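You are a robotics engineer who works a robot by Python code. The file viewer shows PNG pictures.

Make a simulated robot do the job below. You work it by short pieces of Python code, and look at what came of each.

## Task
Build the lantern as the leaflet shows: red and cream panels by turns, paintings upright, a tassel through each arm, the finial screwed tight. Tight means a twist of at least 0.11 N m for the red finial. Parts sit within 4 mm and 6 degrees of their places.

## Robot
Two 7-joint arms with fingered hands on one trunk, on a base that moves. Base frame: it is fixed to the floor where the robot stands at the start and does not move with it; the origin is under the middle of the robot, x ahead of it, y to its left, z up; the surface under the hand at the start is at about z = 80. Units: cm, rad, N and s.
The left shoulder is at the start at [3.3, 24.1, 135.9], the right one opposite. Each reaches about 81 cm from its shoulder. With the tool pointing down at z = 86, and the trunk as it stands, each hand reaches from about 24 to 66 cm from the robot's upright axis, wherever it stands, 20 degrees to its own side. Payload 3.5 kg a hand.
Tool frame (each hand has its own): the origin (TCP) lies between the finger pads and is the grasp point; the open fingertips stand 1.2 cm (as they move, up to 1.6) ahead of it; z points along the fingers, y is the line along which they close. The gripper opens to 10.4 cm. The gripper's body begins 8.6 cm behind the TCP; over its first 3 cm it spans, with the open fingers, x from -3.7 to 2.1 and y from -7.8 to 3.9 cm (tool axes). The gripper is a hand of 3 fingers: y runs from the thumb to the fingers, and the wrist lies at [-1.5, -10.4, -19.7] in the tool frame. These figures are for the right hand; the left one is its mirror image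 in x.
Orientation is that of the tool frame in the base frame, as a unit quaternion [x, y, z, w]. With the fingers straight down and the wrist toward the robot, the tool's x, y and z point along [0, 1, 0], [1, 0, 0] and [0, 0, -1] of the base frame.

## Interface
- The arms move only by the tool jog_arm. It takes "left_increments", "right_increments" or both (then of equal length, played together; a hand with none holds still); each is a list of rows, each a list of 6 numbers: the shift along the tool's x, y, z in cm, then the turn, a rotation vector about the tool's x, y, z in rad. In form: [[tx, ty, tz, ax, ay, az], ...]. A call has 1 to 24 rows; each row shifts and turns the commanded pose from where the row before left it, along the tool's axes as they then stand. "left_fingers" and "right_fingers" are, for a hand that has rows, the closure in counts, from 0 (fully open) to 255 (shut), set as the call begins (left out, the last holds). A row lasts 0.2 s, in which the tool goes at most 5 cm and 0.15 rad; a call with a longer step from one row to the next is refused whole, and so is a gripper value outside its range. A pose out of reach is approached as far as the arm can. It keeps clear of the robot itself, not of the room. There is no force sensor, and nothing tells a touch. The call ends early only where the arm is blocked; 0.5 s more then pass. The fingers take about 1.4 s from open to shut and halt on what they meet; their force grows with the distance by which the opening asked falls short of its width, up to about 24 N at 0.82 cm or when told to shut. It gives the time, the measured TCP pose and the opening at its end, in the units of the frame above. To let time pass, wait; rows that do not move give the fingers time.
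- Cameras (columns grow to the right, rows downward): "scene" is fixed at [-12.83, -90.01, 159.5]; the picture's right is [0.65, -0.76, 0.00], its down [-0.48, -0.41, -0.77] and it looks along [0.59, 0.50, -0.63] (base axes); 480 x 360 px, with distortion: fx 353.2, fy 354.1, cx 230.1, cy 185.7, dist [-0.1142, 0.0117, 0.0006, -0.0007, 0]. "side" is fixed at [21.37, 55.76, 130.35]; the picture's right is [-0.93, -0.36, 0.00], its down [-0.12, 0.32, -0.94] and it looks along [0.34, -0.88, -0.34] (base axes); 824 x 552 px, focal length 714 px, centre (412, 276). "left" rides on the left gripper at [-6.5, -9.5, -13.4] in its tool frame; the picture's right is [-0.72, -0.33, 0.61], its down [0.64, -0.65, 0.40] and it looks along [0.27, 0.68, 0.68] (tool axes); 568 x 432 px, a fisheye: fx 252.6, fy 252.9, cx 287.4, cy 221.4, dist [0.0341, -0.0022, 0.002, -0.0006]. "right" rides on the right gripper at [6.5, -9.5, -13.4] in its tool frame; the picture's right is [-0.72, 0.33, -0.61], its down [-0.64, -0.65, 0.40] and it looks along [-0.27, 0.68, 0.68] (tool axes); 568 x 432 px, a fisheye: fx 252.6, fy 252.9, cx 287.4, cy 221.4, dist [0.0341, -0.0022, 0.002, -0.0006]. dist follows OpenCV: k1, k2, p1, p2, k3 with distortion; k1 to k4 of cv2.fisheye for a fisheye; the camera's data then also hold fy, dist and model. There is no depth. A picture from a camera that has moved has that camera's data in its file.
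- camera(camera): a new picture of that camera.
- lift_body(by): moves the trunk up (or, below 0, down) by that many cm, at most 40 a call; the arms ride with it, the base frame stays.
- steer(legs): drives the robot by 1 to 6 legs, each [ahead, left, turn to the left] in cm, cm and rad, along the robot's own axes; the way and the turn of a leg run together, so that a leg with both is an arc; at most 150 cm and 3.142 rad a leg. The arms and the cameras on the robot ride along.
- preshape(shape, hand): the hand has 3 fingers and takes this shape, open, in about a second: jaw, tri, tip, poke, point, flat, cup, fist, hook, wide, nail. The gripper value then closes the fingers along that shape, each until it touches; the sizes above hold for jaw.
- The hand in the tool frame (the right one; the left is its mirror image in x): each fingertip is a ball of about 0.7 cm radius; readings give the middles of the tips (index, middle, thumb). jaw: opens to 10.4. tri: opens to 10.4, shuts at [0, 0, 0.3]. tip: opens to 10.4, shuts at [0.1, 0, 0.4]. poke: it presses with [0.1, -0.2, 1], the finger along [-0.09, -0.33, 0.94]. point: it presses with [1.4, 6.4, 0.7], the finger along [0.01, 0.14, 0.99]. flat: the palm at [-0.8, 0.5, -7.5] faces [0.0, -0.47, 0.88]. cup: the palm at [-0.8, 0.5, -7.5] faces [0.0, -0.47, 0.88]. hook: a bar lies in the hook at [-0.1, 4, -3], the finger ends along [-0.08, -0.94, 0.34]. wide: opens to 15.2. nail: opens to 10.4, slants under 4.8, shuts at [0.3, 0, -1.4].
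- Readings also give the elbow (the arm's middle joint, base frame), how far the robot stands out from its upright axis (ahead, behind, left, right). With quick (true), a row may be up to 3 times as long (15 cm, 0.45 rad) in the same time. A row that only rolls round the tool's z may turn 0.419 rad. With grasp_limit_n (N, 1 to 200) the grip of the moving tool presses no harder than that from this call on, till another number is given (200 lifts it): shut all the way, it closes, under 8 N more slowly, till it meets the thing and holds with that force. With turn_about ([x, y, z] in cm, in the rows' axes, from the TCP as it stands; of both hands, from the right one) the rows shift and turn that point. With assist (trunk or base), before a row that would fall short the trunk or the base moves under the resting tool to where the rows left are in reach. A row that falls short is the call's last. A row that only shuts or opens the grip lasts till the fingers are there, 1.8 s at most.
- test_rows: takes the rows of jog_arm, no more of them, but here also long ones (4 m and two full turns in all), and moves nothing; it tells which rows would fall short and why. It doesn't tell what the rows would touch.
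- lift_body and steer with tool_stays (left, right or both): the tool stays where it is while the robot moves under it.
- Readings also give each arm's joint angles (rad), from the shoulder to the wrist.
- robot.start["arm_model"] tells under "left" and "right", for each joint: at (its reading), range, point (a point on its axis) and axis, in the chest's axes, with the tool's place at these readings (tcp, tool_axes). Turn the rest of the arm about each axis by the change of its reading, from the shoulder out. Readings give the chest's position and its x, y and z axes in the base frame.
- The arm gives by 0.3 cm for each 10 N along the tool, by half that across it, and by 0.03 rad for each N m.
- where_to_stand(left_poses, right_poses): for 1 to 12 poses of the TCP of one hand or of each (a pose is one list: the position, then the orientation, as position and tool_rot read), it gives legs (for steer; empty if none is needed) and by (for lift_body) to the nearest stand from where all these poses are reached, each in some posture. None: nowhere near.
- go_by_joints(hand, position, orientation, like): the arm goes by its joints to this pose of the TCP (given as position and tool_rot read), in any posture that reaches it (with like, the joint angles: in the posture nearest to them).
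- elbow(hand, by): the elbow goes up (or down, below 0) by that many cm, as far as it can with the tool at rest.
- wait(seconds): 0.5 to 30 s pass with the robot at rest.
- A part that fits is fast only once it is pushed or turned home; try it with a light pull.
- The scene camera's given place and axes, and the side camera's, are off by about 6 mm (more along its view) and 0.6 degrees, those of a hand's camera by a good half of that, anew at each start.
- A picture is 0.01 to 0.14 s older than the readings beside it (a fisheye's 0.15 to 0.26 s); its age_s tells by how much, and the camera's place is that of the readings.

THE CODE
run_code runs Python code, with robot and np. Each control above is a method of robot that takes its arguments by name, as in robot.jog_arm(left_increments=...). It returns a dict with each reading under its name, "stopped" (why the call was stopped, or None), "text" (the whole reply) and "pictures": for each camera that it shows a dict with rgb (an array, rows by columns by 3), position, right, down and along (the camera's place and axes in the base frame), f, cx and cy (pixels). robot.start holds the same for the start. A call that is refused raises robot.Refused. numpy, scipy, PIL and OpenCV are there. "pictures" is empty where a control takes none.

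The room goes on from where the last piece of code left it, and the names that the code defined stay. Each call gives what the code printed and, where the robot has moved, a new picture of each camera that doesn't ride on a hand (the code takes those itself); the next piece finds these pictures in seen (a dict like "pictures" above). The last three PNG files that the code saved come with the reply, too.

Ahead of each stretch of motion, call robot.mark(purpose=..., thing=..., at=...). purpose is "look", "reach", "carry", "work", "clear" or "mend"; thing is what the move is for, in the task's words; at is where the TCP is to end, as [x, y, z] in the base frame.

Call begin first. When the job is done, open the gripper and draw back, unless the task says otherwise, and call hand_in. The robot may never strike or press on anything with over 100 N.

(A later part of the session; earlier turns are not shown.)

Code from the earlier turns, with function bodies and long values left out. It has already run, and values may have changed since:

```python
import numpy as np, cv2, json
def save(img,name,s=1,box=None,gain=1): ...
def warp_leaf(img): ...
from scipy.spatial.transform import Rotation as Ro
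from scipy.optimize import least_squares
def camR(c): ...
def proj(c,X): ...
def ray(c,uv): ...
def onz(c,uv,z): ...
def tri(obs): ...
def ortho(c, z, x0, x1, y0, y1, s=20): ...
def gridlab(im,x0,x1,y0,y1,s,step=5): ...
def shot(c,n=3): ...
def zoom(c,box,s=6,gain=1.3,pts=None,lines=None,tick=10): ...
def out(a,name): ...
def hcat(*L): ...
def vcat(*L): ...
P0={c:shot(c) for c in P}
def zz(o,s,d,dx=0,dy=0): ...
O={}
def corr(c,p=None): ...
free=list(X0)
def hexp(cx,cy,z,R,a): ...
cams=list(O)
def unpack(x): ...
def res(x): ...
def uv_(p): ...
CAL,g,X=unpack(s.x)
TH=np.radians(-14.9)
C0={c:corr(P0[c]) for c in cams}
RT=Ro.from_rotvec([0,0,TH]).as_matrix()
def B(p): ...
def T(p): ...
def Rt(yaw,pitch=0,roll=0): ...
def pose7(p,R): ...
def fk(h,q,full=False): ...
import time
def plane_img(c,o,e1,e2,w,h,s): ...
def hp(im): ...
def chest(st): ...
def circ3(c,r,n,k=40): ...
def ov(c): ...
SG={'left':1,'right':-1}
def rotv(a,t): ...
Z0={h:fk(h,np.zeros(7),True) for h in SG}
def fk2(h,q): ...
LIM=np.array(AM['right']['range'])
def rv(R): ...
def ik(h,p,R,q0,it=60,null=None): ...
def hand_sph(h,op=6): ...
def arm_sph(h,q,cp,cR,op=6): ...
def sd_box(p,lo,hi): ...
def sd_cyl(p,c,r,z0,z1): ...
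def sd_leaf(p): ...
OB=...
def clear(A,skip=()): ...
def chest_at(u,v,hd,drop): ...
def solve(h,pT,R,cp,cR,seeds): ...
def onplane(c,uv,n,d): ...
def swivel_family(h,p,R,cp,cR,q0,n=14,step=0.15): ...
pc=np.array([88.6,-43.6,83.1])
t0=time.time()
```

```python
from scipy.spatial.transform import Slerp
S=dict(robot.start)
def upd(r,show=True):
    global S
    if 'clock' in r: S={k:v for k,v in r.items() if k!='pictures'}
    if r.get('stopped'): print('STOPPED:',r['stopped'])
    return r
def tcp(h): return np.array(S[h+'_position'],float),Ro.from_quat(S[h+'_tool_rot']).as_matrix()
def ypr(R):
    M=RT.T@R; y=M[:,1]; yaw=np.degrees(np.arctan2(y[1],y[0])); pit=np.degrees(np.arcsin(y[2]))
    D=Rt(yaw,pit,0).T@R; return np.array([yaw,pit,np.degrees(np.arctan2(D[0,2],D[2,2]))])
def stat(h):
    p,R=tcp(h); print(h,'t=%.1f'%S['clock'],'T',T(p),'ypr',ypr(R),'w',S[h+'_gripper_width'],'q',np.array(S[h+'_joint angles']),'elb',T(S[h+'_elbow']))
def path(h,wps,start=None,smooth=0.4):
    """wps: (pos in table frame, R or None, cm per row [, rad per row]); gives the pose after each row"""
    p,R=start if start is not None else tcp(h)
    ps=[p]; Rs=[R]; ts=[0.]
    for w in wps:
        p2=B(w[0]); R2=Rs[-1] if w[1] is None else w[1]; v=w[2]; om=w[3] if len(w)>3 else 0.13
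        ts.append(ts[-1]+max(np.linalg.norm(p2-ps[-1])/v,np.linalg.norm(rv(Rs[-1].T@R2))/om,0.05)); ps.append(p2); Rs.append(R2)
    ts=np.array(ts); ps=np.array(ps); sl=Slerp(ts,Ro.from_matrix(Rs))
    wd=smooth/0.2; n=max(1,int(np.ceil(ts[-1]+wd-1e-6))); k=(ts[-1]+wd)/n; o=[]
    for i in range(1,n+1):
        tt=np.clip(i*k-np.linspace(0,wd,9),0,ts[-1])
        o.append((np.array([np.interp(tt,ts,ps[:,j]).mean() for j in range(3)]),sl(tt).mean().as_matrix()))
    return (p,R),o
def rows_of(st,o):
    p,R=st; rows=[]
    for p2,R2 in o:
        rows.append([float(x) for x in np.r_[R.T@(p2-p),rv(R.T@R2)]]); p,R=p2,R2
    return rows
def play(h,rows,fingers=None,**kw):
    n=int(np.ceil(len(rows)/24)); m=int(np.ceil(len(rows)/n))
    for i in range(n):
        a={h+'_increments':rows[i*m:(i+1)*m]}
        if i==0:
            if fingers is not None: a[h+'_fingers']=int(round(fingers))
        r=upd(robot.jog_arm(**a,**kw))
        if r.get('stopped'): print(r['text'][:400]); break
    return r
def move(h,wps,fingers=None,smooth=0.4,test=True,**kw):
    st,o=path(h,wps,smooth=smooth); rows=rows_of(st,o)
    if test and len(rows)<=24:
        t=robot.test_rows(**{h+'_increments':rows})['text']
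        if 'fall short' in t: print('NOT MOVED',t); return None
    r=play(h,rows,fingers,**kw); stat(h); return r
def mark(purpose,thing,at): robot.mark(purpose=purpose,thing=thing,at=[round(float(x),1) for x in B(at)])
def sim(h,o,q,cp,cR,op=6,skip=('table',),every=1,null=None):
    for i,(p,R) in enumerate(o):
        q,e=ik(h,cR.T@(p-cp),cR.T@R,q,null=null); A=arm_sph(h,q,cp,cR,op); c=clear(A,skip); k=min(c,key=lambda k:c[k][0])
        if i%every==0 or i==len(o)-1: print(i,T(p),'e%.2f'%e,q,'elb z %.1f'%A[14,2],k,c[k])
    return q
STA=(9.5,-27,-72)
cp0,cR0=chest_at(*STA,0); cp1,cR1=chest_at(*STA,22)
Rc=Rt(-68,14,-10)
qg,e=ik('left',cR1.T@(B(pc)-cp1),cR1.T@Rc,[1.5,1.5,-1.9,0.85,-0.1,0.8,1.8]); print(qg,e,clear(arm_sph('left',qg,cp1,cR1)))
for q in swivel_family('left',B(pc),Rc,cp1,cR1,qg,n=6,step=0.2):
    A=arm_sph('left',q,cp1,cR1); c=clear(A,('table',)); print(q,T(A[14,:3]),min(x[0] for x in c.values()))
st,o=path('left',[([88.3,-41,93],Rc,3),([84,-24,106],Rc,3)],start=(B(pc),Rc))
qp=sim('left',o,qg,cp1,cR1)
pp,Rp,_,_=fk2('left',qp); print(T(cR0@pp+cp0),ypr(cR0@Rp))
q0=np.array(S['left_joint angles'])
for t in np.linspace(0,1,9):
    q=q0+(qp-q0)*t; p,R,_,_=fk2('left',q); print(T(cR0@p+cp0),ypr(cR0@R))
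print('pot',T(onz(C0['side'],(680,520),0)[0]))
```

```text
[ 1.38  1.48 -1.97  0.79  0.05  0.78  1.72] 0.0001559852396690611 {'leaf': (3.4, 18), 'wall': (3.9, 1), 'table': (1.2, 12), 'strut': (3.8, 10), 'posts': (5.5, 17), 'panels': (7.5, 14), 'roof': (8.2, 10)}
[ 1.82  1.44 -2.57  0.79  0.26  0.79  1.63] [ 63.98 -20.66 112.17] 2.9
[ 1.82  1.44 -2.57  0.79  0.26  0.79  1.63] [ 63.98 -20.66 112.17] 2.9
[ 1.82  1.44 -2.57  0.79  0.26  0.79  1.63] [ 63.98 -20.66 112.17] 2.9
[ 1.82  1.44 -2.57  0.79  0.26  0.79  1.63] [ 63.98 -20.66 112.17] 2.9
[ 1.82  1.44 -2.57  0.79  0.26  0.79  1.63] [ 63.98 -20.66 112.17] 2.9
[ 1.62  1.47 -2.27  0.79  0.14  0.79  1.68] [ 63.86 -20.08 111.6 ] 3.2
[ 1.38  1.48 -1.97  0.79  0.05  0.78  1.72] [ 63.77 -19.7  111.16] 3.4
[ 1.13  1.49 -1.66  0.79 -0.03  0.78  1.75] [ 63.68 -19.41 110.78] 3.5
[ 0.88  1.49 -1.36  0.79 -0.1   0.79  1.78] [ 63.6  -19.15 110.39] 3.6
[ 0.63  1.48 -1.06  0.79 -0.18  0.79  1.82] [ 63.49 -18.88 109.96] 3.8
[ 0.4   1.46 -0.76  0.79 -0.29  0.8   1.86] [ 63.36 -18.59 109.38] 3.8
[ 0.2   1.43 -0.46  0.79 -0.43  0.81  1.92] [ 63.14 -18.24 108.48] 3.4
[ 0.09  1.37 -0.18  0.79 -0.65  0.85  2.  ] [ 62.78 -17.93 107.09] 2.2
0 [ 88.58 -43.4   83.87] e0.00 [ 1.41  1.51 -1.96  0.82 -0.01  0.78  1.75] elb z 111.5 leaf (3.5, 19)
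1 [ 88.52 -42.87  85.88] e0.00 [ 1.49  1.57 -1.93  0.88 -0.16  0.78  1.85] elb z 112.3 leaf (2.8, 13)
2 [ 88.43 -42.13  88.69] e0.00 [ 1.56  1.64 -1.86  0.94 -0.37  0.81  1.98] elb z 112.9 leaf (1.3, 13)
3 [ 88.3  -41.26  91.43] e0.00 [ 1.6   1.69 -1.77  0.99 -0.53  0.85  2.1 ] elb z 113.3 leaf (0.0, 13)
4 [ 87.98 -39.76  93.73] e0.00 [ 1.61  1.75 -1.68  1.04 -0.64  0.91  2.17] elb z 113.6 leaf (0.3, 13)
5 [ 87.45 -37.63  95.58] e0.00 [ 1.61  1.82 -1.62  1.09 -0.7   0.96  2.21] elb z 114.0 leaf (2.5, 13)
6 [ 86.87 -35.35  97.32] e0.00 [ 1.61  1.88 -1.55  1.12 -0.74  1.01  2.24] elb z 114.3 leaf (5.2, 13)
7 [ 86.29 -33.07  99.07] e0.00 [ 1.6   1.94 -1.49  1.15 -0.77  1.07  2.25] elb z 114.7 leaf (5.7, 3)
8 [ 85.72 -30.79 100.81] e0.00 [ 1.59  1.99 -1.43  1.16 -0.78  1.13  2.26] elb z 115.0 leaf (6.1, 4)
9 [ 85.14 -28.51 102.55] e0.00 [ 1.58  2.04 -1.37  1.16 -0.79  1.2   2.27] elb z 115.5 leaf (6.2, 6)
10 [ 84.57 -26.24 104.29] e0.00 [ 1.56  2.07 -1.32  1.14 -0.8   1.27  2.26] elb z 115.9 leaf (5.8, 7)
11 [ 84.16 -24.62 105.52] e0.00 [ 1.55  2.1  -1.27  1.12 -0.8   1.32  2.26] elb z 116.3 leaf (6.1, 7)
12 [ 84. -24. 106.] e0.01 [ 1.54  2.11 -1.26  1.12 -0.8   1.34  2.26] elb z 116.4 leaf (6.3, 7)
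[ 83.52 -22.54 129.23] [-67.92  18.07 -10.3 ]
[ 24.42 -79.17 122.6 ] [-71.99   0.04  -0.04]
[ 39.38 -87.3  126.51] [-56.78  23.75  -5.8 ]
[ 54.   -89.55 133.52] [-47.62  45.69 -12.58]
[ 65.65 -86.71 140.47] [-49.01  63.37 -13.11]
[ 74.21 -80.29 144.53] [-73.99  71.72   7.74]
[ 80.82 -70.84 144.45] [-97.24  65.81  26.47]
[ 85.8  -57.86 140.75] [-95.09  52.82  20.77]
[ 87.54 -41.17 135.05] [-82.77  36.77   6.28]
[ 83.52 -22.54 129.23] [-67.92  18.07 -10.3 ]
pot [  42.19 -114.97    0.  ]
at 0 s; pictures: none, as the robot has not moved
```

```python
mark('reach','candle',pc)
r=upd(robot.steer(legs=[[3.5,-25.0,-0.70]]))
print(r['text'])
def stand():
    x,y,hd=S['robot x, y, heading']; return np.r_[T([x,y,0])[:2],np.degrees(hd-TH)]
print(stand())
PL=[shot('left'),shot('right')]
out(hcat(PL[0]['rgb'],PL[1]['rgb']),'a.png')
```

```text
clock: 2.4
left_position: [35.07, -61.19, 122.64]
left_tool_rot: [0.908, 0.42, 0.0, 0.0]
left_gripper_width: 10.36
left_shape: jaw
left_fingertips: [[-0.52, 5.86, 0.34], [1.11, 5.88, 0.39], [0.07, -5.89, 0.19]]
left_joint angles: [1.147, -0.178, -0.648, 1.412, 0.15, -1.883, 0.703]
left_elbow: [29.16, -31.53, 124.8]
right_position: [-3.64, -70.19, 103.76]
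right_tool_rot: [0.908, 0.42, 0.0, 0.0]
right_gripper_width: 10.34
right_shape: jaw
right_fingertips: [[0.52, 5.78, 0.32], [-1.05, 5.9, 0.4], [0.01, -5.97, 0.22]]
right_joint angles: [-0.504, 0.808, 0.293, 2.498, 0.581, -1.286, 0.497]
right_elbow: [-38.95, -56.78, 117.16]
trunk travel left (down, up): [-45.4, 30.0]
robot x, y, heading: [-5.45, -24.56, -0.704]
stands out: [62.1, 24.0, 30.3, 54.0]
chest position: [-4.23, -25.47, 136.03]
chest axes: [[0.7617, -0.6468, -0.0377], [0.6472, 0.7623, -0.0011], [0.0294, -0.0235, 0.9993]]
[  1.05 -25.14 -25.44]
at 2 s; pictures: scene, side, a.png
```

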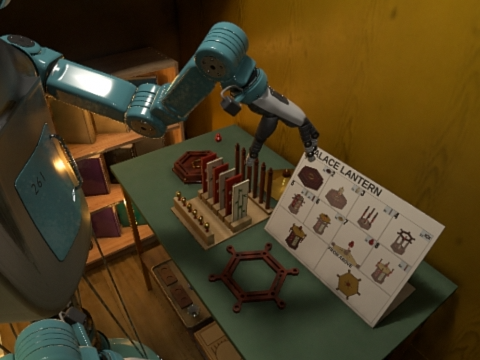

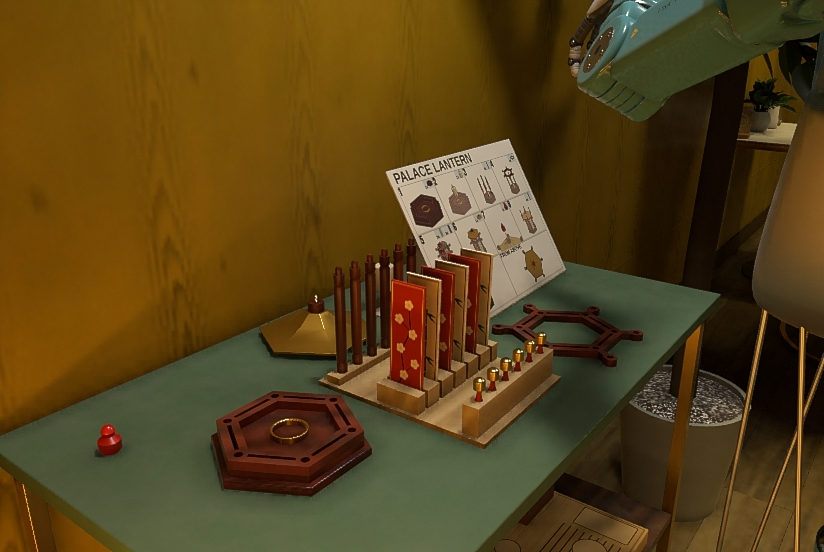

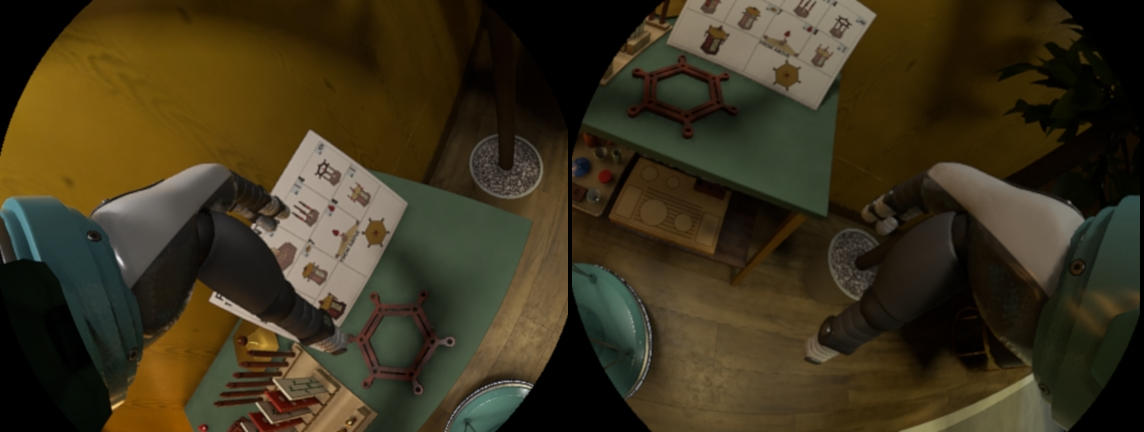

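```python
cl,cr=corr(PL[0]),corr(PL[1]); cs=corr(shot('side')); sc=corr(shot('scene'))
Xp,e=tri([(cl,(506,166)),(cr,(285,263)),(cs,(686,393))]); print('pot',T(Xp),e)
for p in ((432,75),(435,112),(470,45),(480,120),(530,30)):
    d=T(ray(cr,p)[0]); o_=T(cr['position']); print(p,[o_+d*t for t in (50,70)])
for p in ((400,408),(455,378),(330,430)):
    d=T(ray(cr,p)[0]); print('pale',p,d,T(onz(cr,p,75)[0]),T(onz(cr,p,0)[0]))
out(hcat(zoom(cr,(280,0,568,432),3,1.8),zoom(cs,(640,0,824,330),3,1.8)),'a.png')
out(zoom(cl,(200,110,420,350),5,1.2),'b.png')
out(zoom(cr,(80,0,320,120),6,1.2),'c.png')
```

```text
pot [  48.07 -123.38   33.95] [array([1. , 0.6]), array([0.6, 0.2]), array([-2.4, -0.4])]
(432, 75) [array([ 47.54, -90.42, 118.79]), array([  63.21, -102.82,  119.61])]
(435, 112) [array([ 43.82, -94.64, 115.2 ]), array([  58.  , -108.73,  114.57])]
(470, 45) [array([ 46.86, -89.43, 127.57]), array([  62.26, -101.43,  131.91])]
(480, 120) [array([ 39.62, -98.16, 121.42]), array([  52.13, -113.66,  123.29])]
(530, 30) [array([ 42.25, -89.96, 137.22]), array([  55.81, -102.17,  145.41])]
pale (400, 408) [-0.22 -0.85 -0.47] [ -11.18 -134.33   75.  ] [ -46.28 -268.9     0.  ]
pale (455, 378) [-0.15 -0.94 -0.3 ] [ -12.04 -191.72   75.  ] [ -48.68 -429.39    0.  ]
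pale (330, 430) [-0.28 -0.69 -0.66] [  -9.31 -103.14   75.  ] [ -41.05 -181.67    0.  ]
at 2 s; pictures: a.png, b.png, c.png
```

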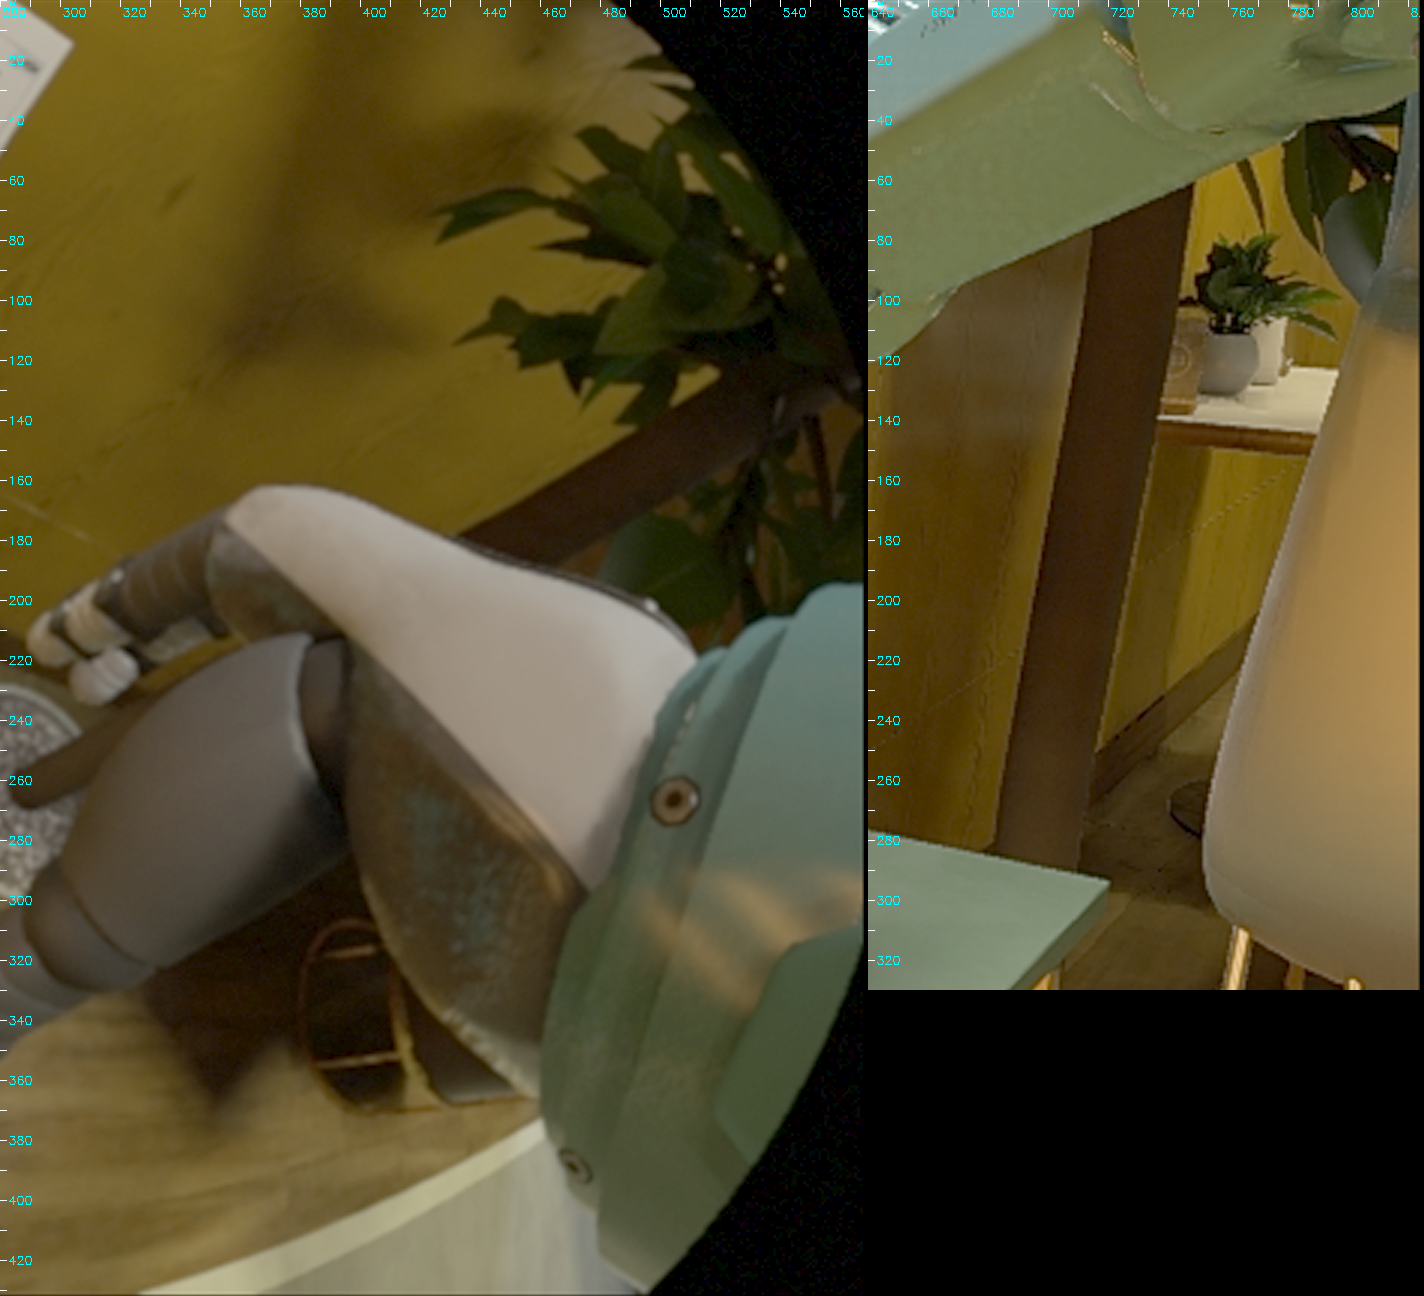

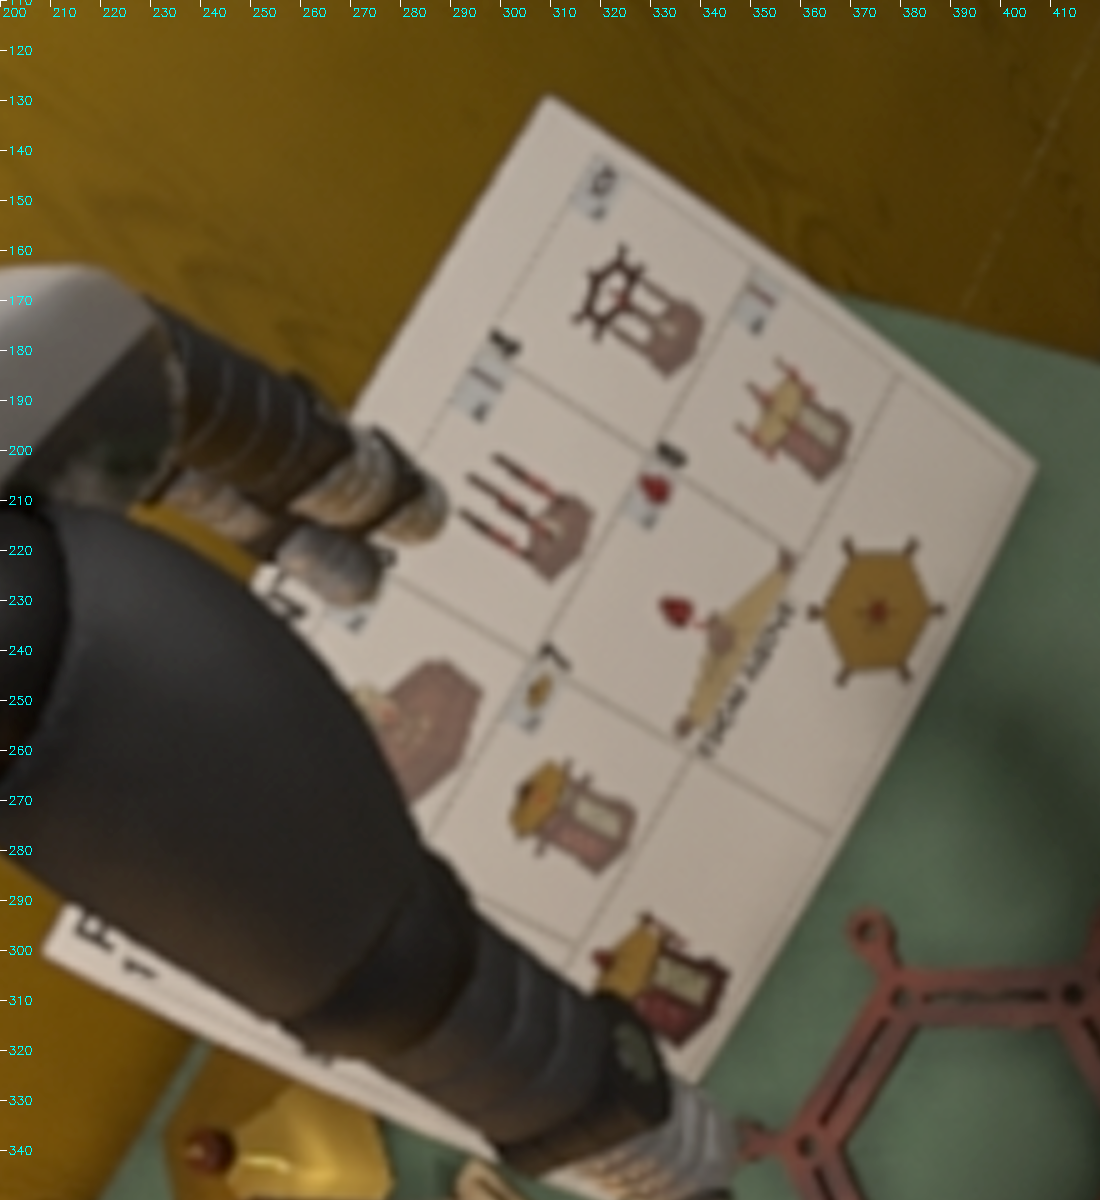

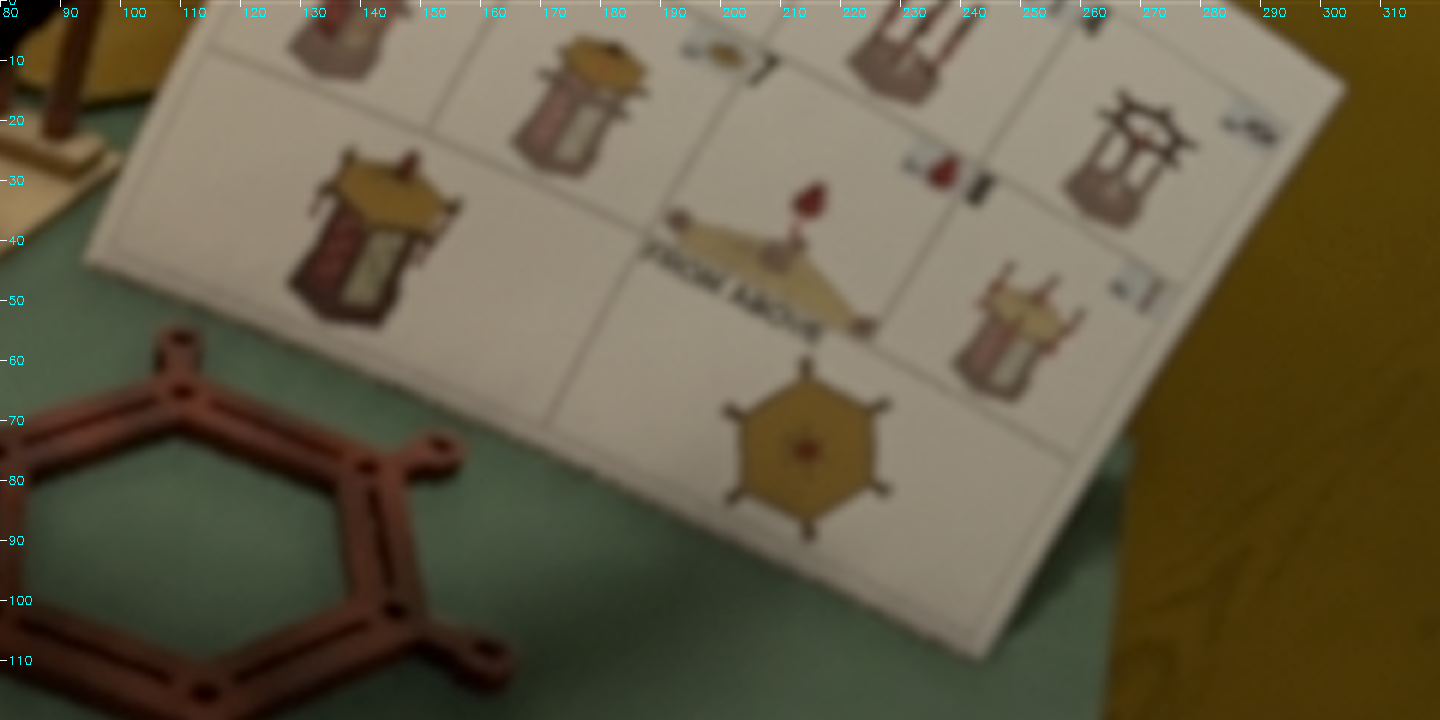

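```python
cp,cR=chest(S)
qp2,e=ik('left',*fk2('left',qp)[:2],[1.0,2.0,-0.9,1.1,-0.9,1.35,2.3]); print(qp,qp2,e)
pp,Rp,_,_=fk2('left',qp); tp=cR@pp+cp; tR=cR@Rp; print(T(tp),ypr(tR))
r=upd(robot.go_by_joints(hand='left',position=[float(x) for x in tp],orientation=[float(x) for x in Ro.from_matrix(tR).as_quat()],like=[float(x) for x in qp]))
stat('left')
def leg_to(u,v,hd):
    s_=stand(); th=np.radians(hd-s_[2]); d=rotv([0,0,1],-np.radians(s_[2]))[:2,:2]@(np.array([u,v])-s_[:2])
    k=1 if abs(th)<1e-3 else (th/2)/np.sin(th/2)
    d=k*rotv([0,0,1],-th/2)[:2,:2]@d; return [float(d[0]),float(d[1]),float(th)]
if not r.get('stopped') and np.linalg.norm(tcp('left')[0]-tp)<2:
    lg=leg_to(9.3,-27,-72); print(lg)
    r=upd(robot.steer(legs=[lg])); print(stand()); stat('left'); stat('right')
PL+= [shot('left'),shot('right')]
out(hcat(PL[-2]['rgb'],PL[-1]['rgb']),'a.png')
```

```text
[ 1.54  2.11 -1.26  1.12 -0.8   1.34  2.26] [ 1.38  2.13 -1.27  1.12 -0.63  1.28  2.18] 0.0005733467842453957
[ 49.12  31.58 129.19] [-21.33  18.08 -10.36]
left t=6.9 T [ 49.13  31.62 129.18] ypr [-21.34  18.18 -10.44] w 10.37 q [ 1.49  2.11 -1.26  1.1  -0.74  1.32  2.23] elb [ 14.8   25.21 138.  ]
[6.998758367352581, 5.1669849644444446, -0.8106911199830724]
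[  9.38 -27.15 -71.56]
left t=9.5 T [ 83.52 -21.94 129.25] ypr [-67.38  18.07 -10.43] w 10.37 q [ 1.49  2.11 -1.26  1.1  -0.74  1.33  2.23] elb [ 54.87  -1.55 137.89]
right t=9.5 T [-12.93 -66.76 103.49] ypr [-71.43   0.11  -0.  ] w 10.34 q [-0.5   0.81  0.29  2.5   0.58 -1.29  0.5 ] elb [-36.09 -37.25 117.01]
at 10 s; pictures: scene, side, a.png
```

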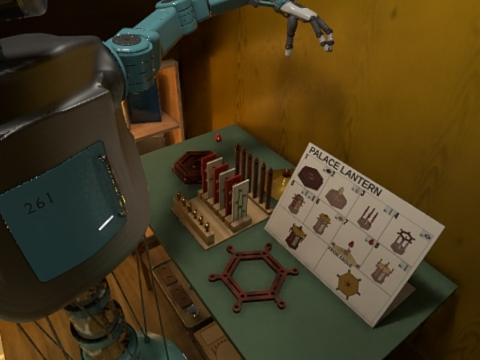

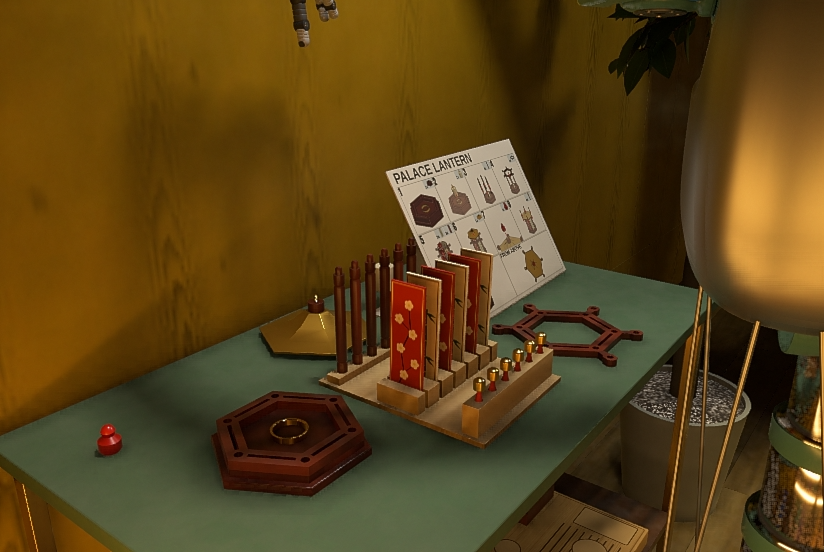

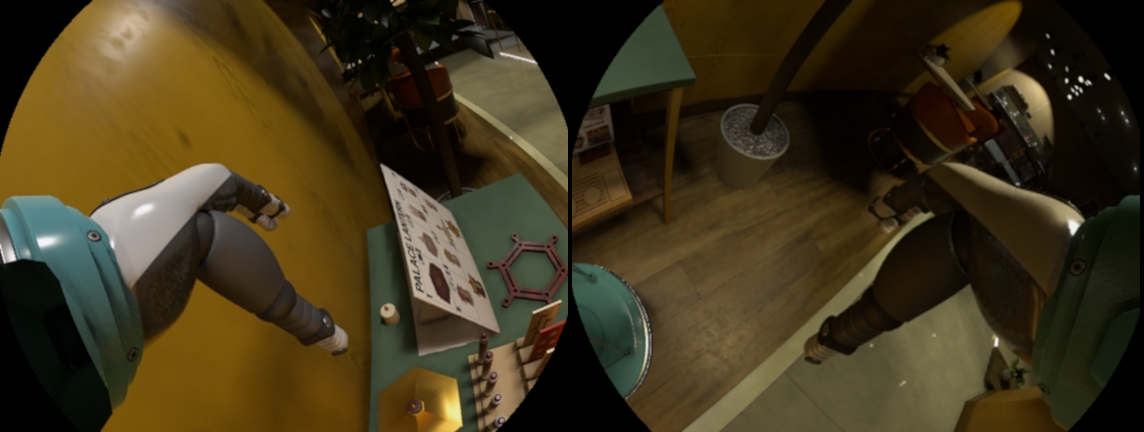

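```python
cl2,cr2=corr(PL[2]),corr(PL[3])
print('furniture',T(cr2['position']),[T(ray(cr2,p)[0]) for p in ((395,405),(440,390))])
out(zoom(cl2,(355,240,568,432),6,1.2),'a.png')
r=upd(robot.lift_body(by=-22)); print(r['text']); stat('left')
PL+=[shot('left')]
out(zoom(PL[-1],(200,100,568,432),3,1.2),'b.png')
```

```text
furniture [-10.09 -56.03 116.71] [array([-0.75, -0.44, -0.49]), array([-0.78, -0.51, -0.35])]
clock: 12.8
left_position: [75.13, -42.62, 107.3]
left_tool_rot: [0.982, 0.052, -0.078, 0.164]
left_gripper_width: 10.37
left_shape: jaw
left_fingertips: [[-0.52, 5.86, 0.34], [1.11, 5.88, 0.39], [0.07, -5.89, 0.19]]
left_joint angles: [1.147, 2.269, -1.431, 1.072, -0.084, 1.288, 1.841]
left_elbow: [50.73, -20.28, 123.89]
right_position: [-29.62, -61.33, 78.0]
right_tool_rot: [0.997, 0.033, -0.001, -0.066]
right_gripper_width: 10.34
right_shape: jaw
right_fingertips: [[0.52, 5.78, 0.32], [-1.05, 5.9, 0.4], [0.01, -5.97, 0.22]]
right_joint angles: [-0.506, 0.768, 0.323, 2.515, 0.585, -1.3, 0.461]
right_elbow: [-43.42, -28.42, 95.28]
trunk travel left (down, up): [-23.3, 52.1]
robot x, y, heading: [2.09, -28.66, -1.511]
stands out: [38.9, 24.0, 80.0, 53.3]
chest position: [2.7, -35.09, 113.86]
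chest axes: [[0.0622, -0.9803, -0.1874], [0.998, 0.0634, -0.0001], [0.0119, -0.187, 0.9823]]
left t=12.8 T [ 83.56 -21.87 107.3 ] ypr [-67.37  18.3  -10.33] w 10.37 q [ 1.15  2.27 -1.43  1.07 -0.08  1.29  1.84] elb [ 54.24  -6.55 123.89]
at 13 s; pictures: scene, side, a.png, b.png
```

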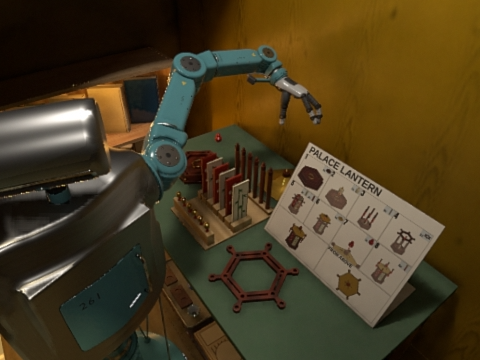

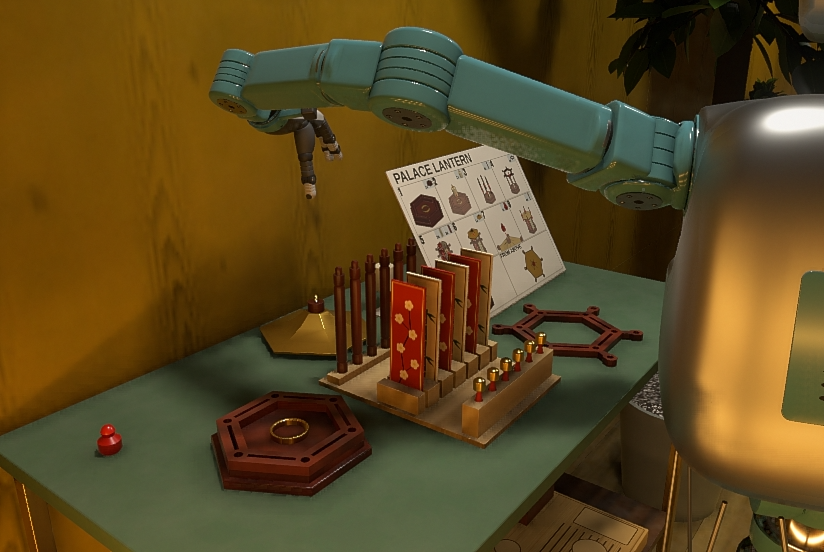

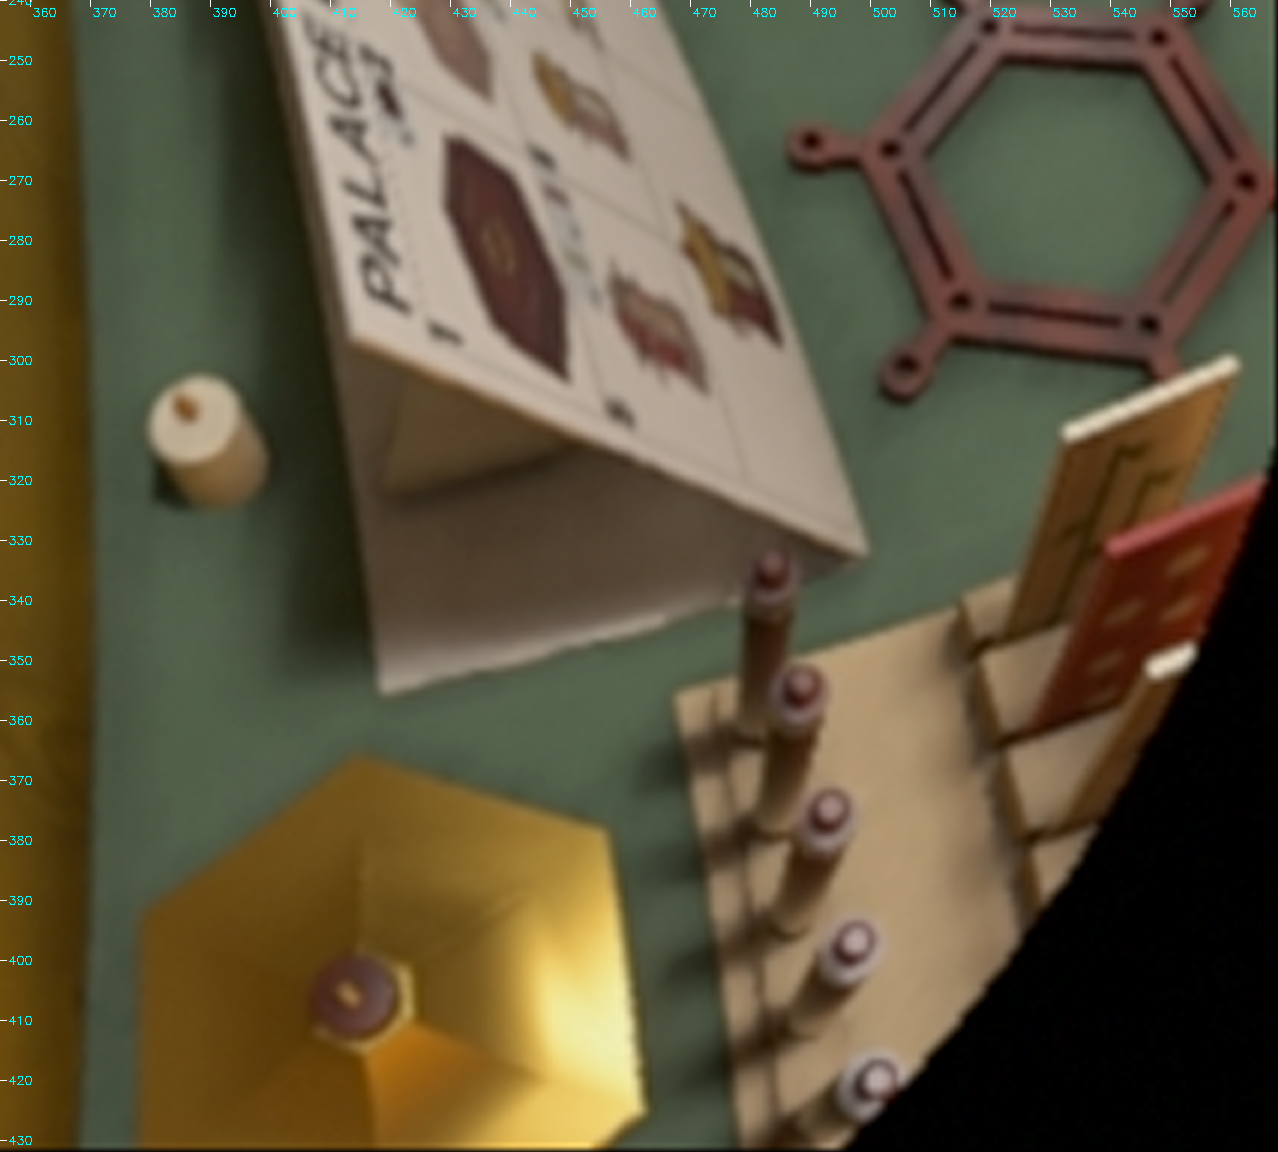

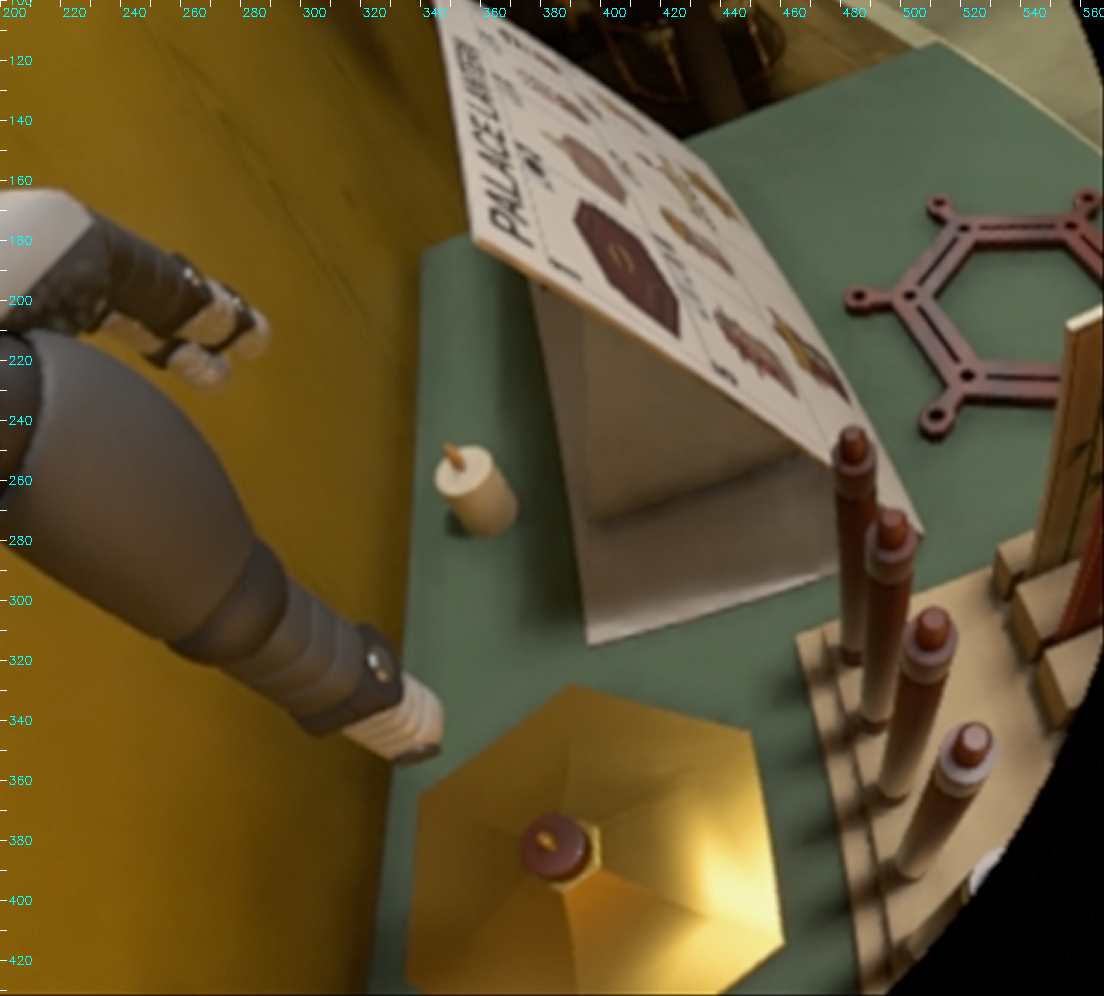

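```python
OBS=[(P0[c],O[c]) for c in cams]
OBS.append((PL[2],zz((355,240),6,dict(F0=(961,300),F1=(1149,324),F2=(1245,181),F3=(1157,37),F4=(990,27),F5=(890,149),G0=(906,373),G5=(812,142),candle=(196,418),Q5=(772,567),Q4=(803,688),Q3=(829,807),Q2=(856,941),Q1=(877,1078),knob=(352,993),LTL=(351,337),LBL=(867,551),N5b=(1065,435),N5f=(1237,362),N4b=(1109,548)))))
OBS.append((PL[4],zz((200,100),3,dict(F0=(968,375),F4=(963,228),F5=(909,295),F3=(1071,226),G0=(936,415),G5=(859,296),G4=(939,203),G3=(1087,198),candle=(464,470),Q5=(853,436),Q4=(892,519),Q3=(934,622),Q2=(974,740),knob=(552,845),LTL=(473,239)))))
OBS.append((PL[1],zz((80,0),6,dict(G0=(180,342),F0=(182,392),F5=(368,468),G5=(440,453),F4=(394,610),G4=(486,655),F3=(204,692),LBL=(85,262),LBR=(982,660)))))
def dark(c,uv,rad=3.0,it=4):
    g=cv2.cvtColor(c['rgb'],cv2.COLOR_RGB2GRAY).astype(float) if False else c['rgb'][...,0].astype(float); uv=np.array(uv,float)
    for k in range(it):
        x,y=np.round(uv).astype(int); n=int(rad+3); yy,xx=np.mgrid[y-n:y+n+1,x-n:x+n+1]; p=g[np.clip(yy,0,g.shape[0]-1),np.clip(xx,0,g.shape[1]-1)]
        d=np.hypot(xx-uv[0],yy-uv[1]); m=np.clip(rad+.5-d,0,1); lo=p[d<=rad].min(); hi=np.percentile(p[(d<=rad+1)],75)
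        w=np.clip((hi-p)/(hi-lo+1e-6)-0.2,0,0.6)*m; uv=np.array([(w*xx).sum(),(w*yy).sum()])/w.sum()
    return uv
def BA(verbose=True):
    global CAL,X,g,free
    cnt={}
    for c,o in OBS:
        for n in o: cnt.setdefault(n,[]).append((corr(c),o[n]))
    free=[n for n in cnt if not (n[0] in 'AFG' and len(n)==2) and len(cnt[n])>1]
    hp_=[i for i,(c,o) in enumerate(OBS) if c['name'] in SG]; nb=34+3*len(free)
    def res(x):
        cal,g,X=unpack(x); r=[]
        for i,(c,o) in enumerate(OBS):
            ns=[n for n in o if n in X]; p=cal[c['name']]
            if i in hp_:
                e=x[nb+6*hp_.index(i):][:6]; p=p+e; r+=list(e/np.array([.04,.04,.04,.0012,.0012,.0012]))
            w=np.array([1/0.25 if n[0] in 'AFG' else 1/0.5 for n in ns])
            r+=list(((proj(corr(c,p),[X[n] for n in ns])-[o[n] for n in ns])*w[:,None]).ravel())
        for c in cams: r+=list(cal[c]/((1 if c in('scene','side') else 0.55)*np.array([.5,.5,.8,.008,.008,.008])))
        for L,s_ in (('T',''),('Q',''),('N','f'),('N','b')):
            z=np.array([X[L+str(i)+s_][2] for i in range(6)]); r+=list((z-z.mean())/0.03)
        return np.array(r)
    x0=np.r_[np.concatenate([CAL[c] for c in cams]),g,np.concatenate([X[n] if n in X else tri(cnt[n])[0] for n in free]),np.zeros(6*len(hp_))]
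    s=least_squares(res,x0,loss='soft_l1',x_scale='jac'); CAL,g,X=unpack(s.x)
    if verbose:
        print('cost',s.cost,len(s.fun)-len(x0))
        for c in cams: print(c,CAL[c][:3],np.degrees(CAL[c][3:]))
        print('base',T(g[:3]),g[3],np.degrees(g[4]-TH),'frame',T(g[5:8]),np.degrees(g[8]-TH),g[9])
        for i,(c,o) in enumerate(OBS):
            ns=[n for n in o if n in X]; e=proj(corr(c),[X[n] for n in ns])-[o[n] for n in ns]
            print(i,c['name'],'mean',e.mean(0),'rms %.2f'%np.sqrt((e**2).mean()),[(n,x.round(1).tolist()) for n,x in zip(ns,e) if np.abs(x).max()>1.3])
BA()
for n in ('candle','knob','LTL','Q0','Q5','T0','T5','fin'): print(n,T(X[n]))
def cyl_lines(c,p,r,z0,z1): return [proj(c,circ3(np.r_[p[:2],z],r,[0,0,1])) for z in (z0,z1)]
c=corr(PL[4]); c2=corr(PL[2])
out(hcat(zoom(c,(335,235,385,290),12,lines=cyl_lines(c,X['candle'],1.7,80,X['candle'][2])),zoom(c2,(365,290,415,335),12,lines=cyl_lines(c2,X['candle'],1.7,80,X['candle'][2]))),'a.png')
```

```text
cost 87.25857193896849 318
left [-0.26  0.2  -0.51] [-0.31 -0.07 -0.1 ]
right [-0.03  0.3   0.17] [ 0.34 -0.21  0.06]
side [-0.2   0.36 -0.27] [-0.01  0.02 -0.09]
scene [-0.07 -0.17  0.52] [0.61 0.16 0.3 ]
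base [63.4   7.31 82.98] 7.866870307430786 28.838436396695986 frame [ 50.22 -44.25  80.75] 30.120233606056683 11.423508952562317
0 left mean [0.12 0.04] rms 0.41 [('fin', [-1.4, -1.2])]
1 right mean [0.11 0.03] rms 0.34 []
2 side mean [0.01 0.02] rms 0.22 []
3 scene mean [ 0.01 -0.01] rms 0.27 []
4 left mean [-0.57  0.25] rms 0.55 []
5 left mean [ 0.18 -0.29] rms 0.31 []
6 right mean [-0.23 -0.2 ] rms 0.40 []
candle [ 88.59 -43.42  84.41]
knob [ 83.84 -19.19  85.83]
LTL [ 78.95 -31.79 106.14]
Q0 [69.47 -9.31 97.55]
Q5 [ 69.51 -26.3   97.55]
T0 [46.4  -9.33 86.82]
T5 [ 46.44 -26.47  86.8 ]
fin [80.97 20.74 82.44]
at 13 s; pictures: a.png
```

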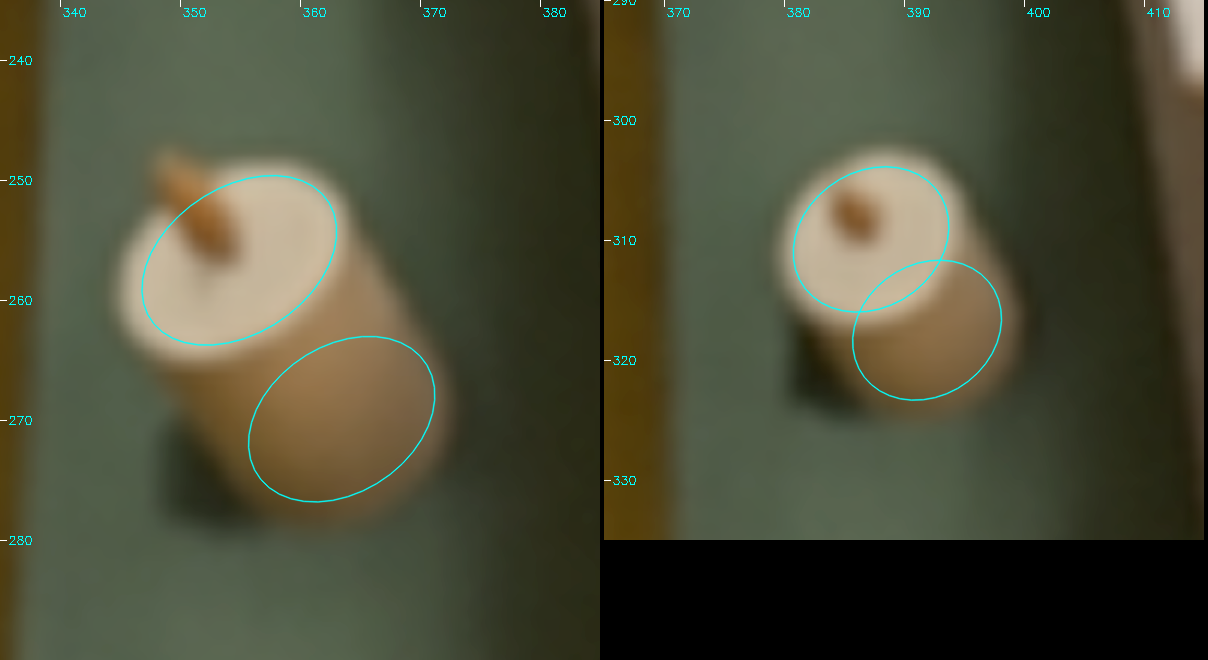

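```python
OB['leaf']=lambda p:sd_leaf(p-[0,0.25,0])
cp,cR=chest(S); Rc=Rt(-68,13,-10)
cc=np.array([88.62,-43.42,82.9]); pg=cc-T(Rc@[0.2,0,0.35])-[0,0,0.3]; print(pg)
wps=[([87.5,-32,96.5],Rc,3.5),(pg+[-0.3,2.5,5.6],Rc,2.5)]
st,o=path('left',wps+[(pg,Rc,1.5)])
sim('left',o,S['left_joint angles'],cp,cR,op=7)
mark('reach','candle',pg)
move('left',wps,fingers=80)
cp,cR=chest(S); print(clear(arm_sph('left',S['left_joint angles'],cp,cR,7)))
PL+=[shot('left')]
c=corr(PL[-1]); out(zoom(c,(150,100,500,432),3,1.2,lines=cyl_lines(c,X['candle'],1.92,79.8,X['candle'][2])),'a.png')
```

```text
[ 88.46 -43.39  82.97]
0 [ 83.79 -22.46 106.67] e0.01 [ 1.15  2.26 -1.43  1.09 -0.09  1.26  1.84] elb z 123.6 leaf (7.1, 7)
1 [ 84.39 -23.99 105.04] e0.00 [ 1.14  2.23 -1.44  1.11 -0.09  1.21  1.84] elb z 123.2 leaf (6.4, 7)
2 [ 85.23 -26.17 102.72] e0.00 [ 1.13  2.17 -1.45  1.12 -0.1   1.14  1.84] elb z 122.5 leaf (6.7, 6)
3 [ 86.09 -28.37 100.37] e0.00 [ 1.11  2.11 -1.45  1.12 -0.12  1.08  1.84] elb z 121.6 wall (6.4, 5)
4 [ 86.9  -30.55  98.06] e0.00 [ 1.09  2.04 -1.45  1.11 -0.13  1.03  1.85] elb z 120.6 wall (5.6, 5)
5 [ 87.44 -32.57  96.05] e0.00 [ 1.08  1.98 -1.44  1.1  -0.14  0.98  1.85] elb z 119.6 wall (5.0, 1)
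6 [ 87.68 -34.41  94.35] e0.00 [ 1.08  1.93 -1.45  1.1  -0.14  0.93  1.85] elb z 118.8 wall (4.7, 1)
7 [ 87.81 -36.18  92.77] e0.00 [ 1.08  1.89 -1.45  1.1  -0.14  0.89  1.85] elb z 118.0 leaf (3.5, 13)
8 [ 87.94 -37.96  91.19] e0.00 [ 1.07  1.84 -1.46  1.09 -0.14  0.85  1.85] elb z 117.0 leaf (2.0, 13)
9 [ 88.07 -39.66  89.62] e0.00 [ 1.07  1.79 -1.46  1.07 -0.14  0.81  1.85] elb z 116.1 leaf (1.2, 13)
10 [ 88.18 -40.92  88.16] e0.00 [ 1.07  1.74 -1.47  1.05 -0.13  0.79  1.83] elb z 115.2 leaf (1.4, 13)
11 [ 88.26 -41.68  86.82] e0.00 [ 1.08  1.7  -1.5   1.03 -0.11  0.77  1.81] elb z 114.4 leaf (2.0, 13)
12 [ 88.33 -42.26  85.51] e0.00 [ 1.08  1.67 -1.52  1.   -0.07  0.76  1.78] elb z 113.6 leaf (2.7, 13)
13 [ 88.39 -42.83  84.22] e0.00 [ 1.07  1.63 -1.55  0.97 -0.04  0.76  1.75] elb z 112.9 leaf (3.4, 13)
14 [ 88.44 -43.24  83.32] e0.00 [ 1.07  1.6  -1.56  0.94 -0.01  0.76  1.72] elb z 112.3 leaf (3.3, 19)
15 [ 88.46 -43.39  82.97] e0.00 [ 1.07  1.59 -1.56  0.93 -0.    0.75  1.72] elb z 112.1 leaf (3.2, 18)
left t=15.6 T [ 88.23 -40.92  88.51] ypr [-68.09  12.79  -9.81] w 7.12 q [ 1.02  1.75 -1.42  1.06 -0.13  0.79  1.84] elb [ 63.26 -16.43 115.24]
{'leaf': (1.2, 13), 'wall': (4.2, 1), 'table': (6.5, 12), 'strut': (4.5, 12), 'posts': (8.2, 13), 'panels': (11.3, 24), 'roof': (8.2, 12)}
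at 16 s; pictures: scene, side, a.png
```

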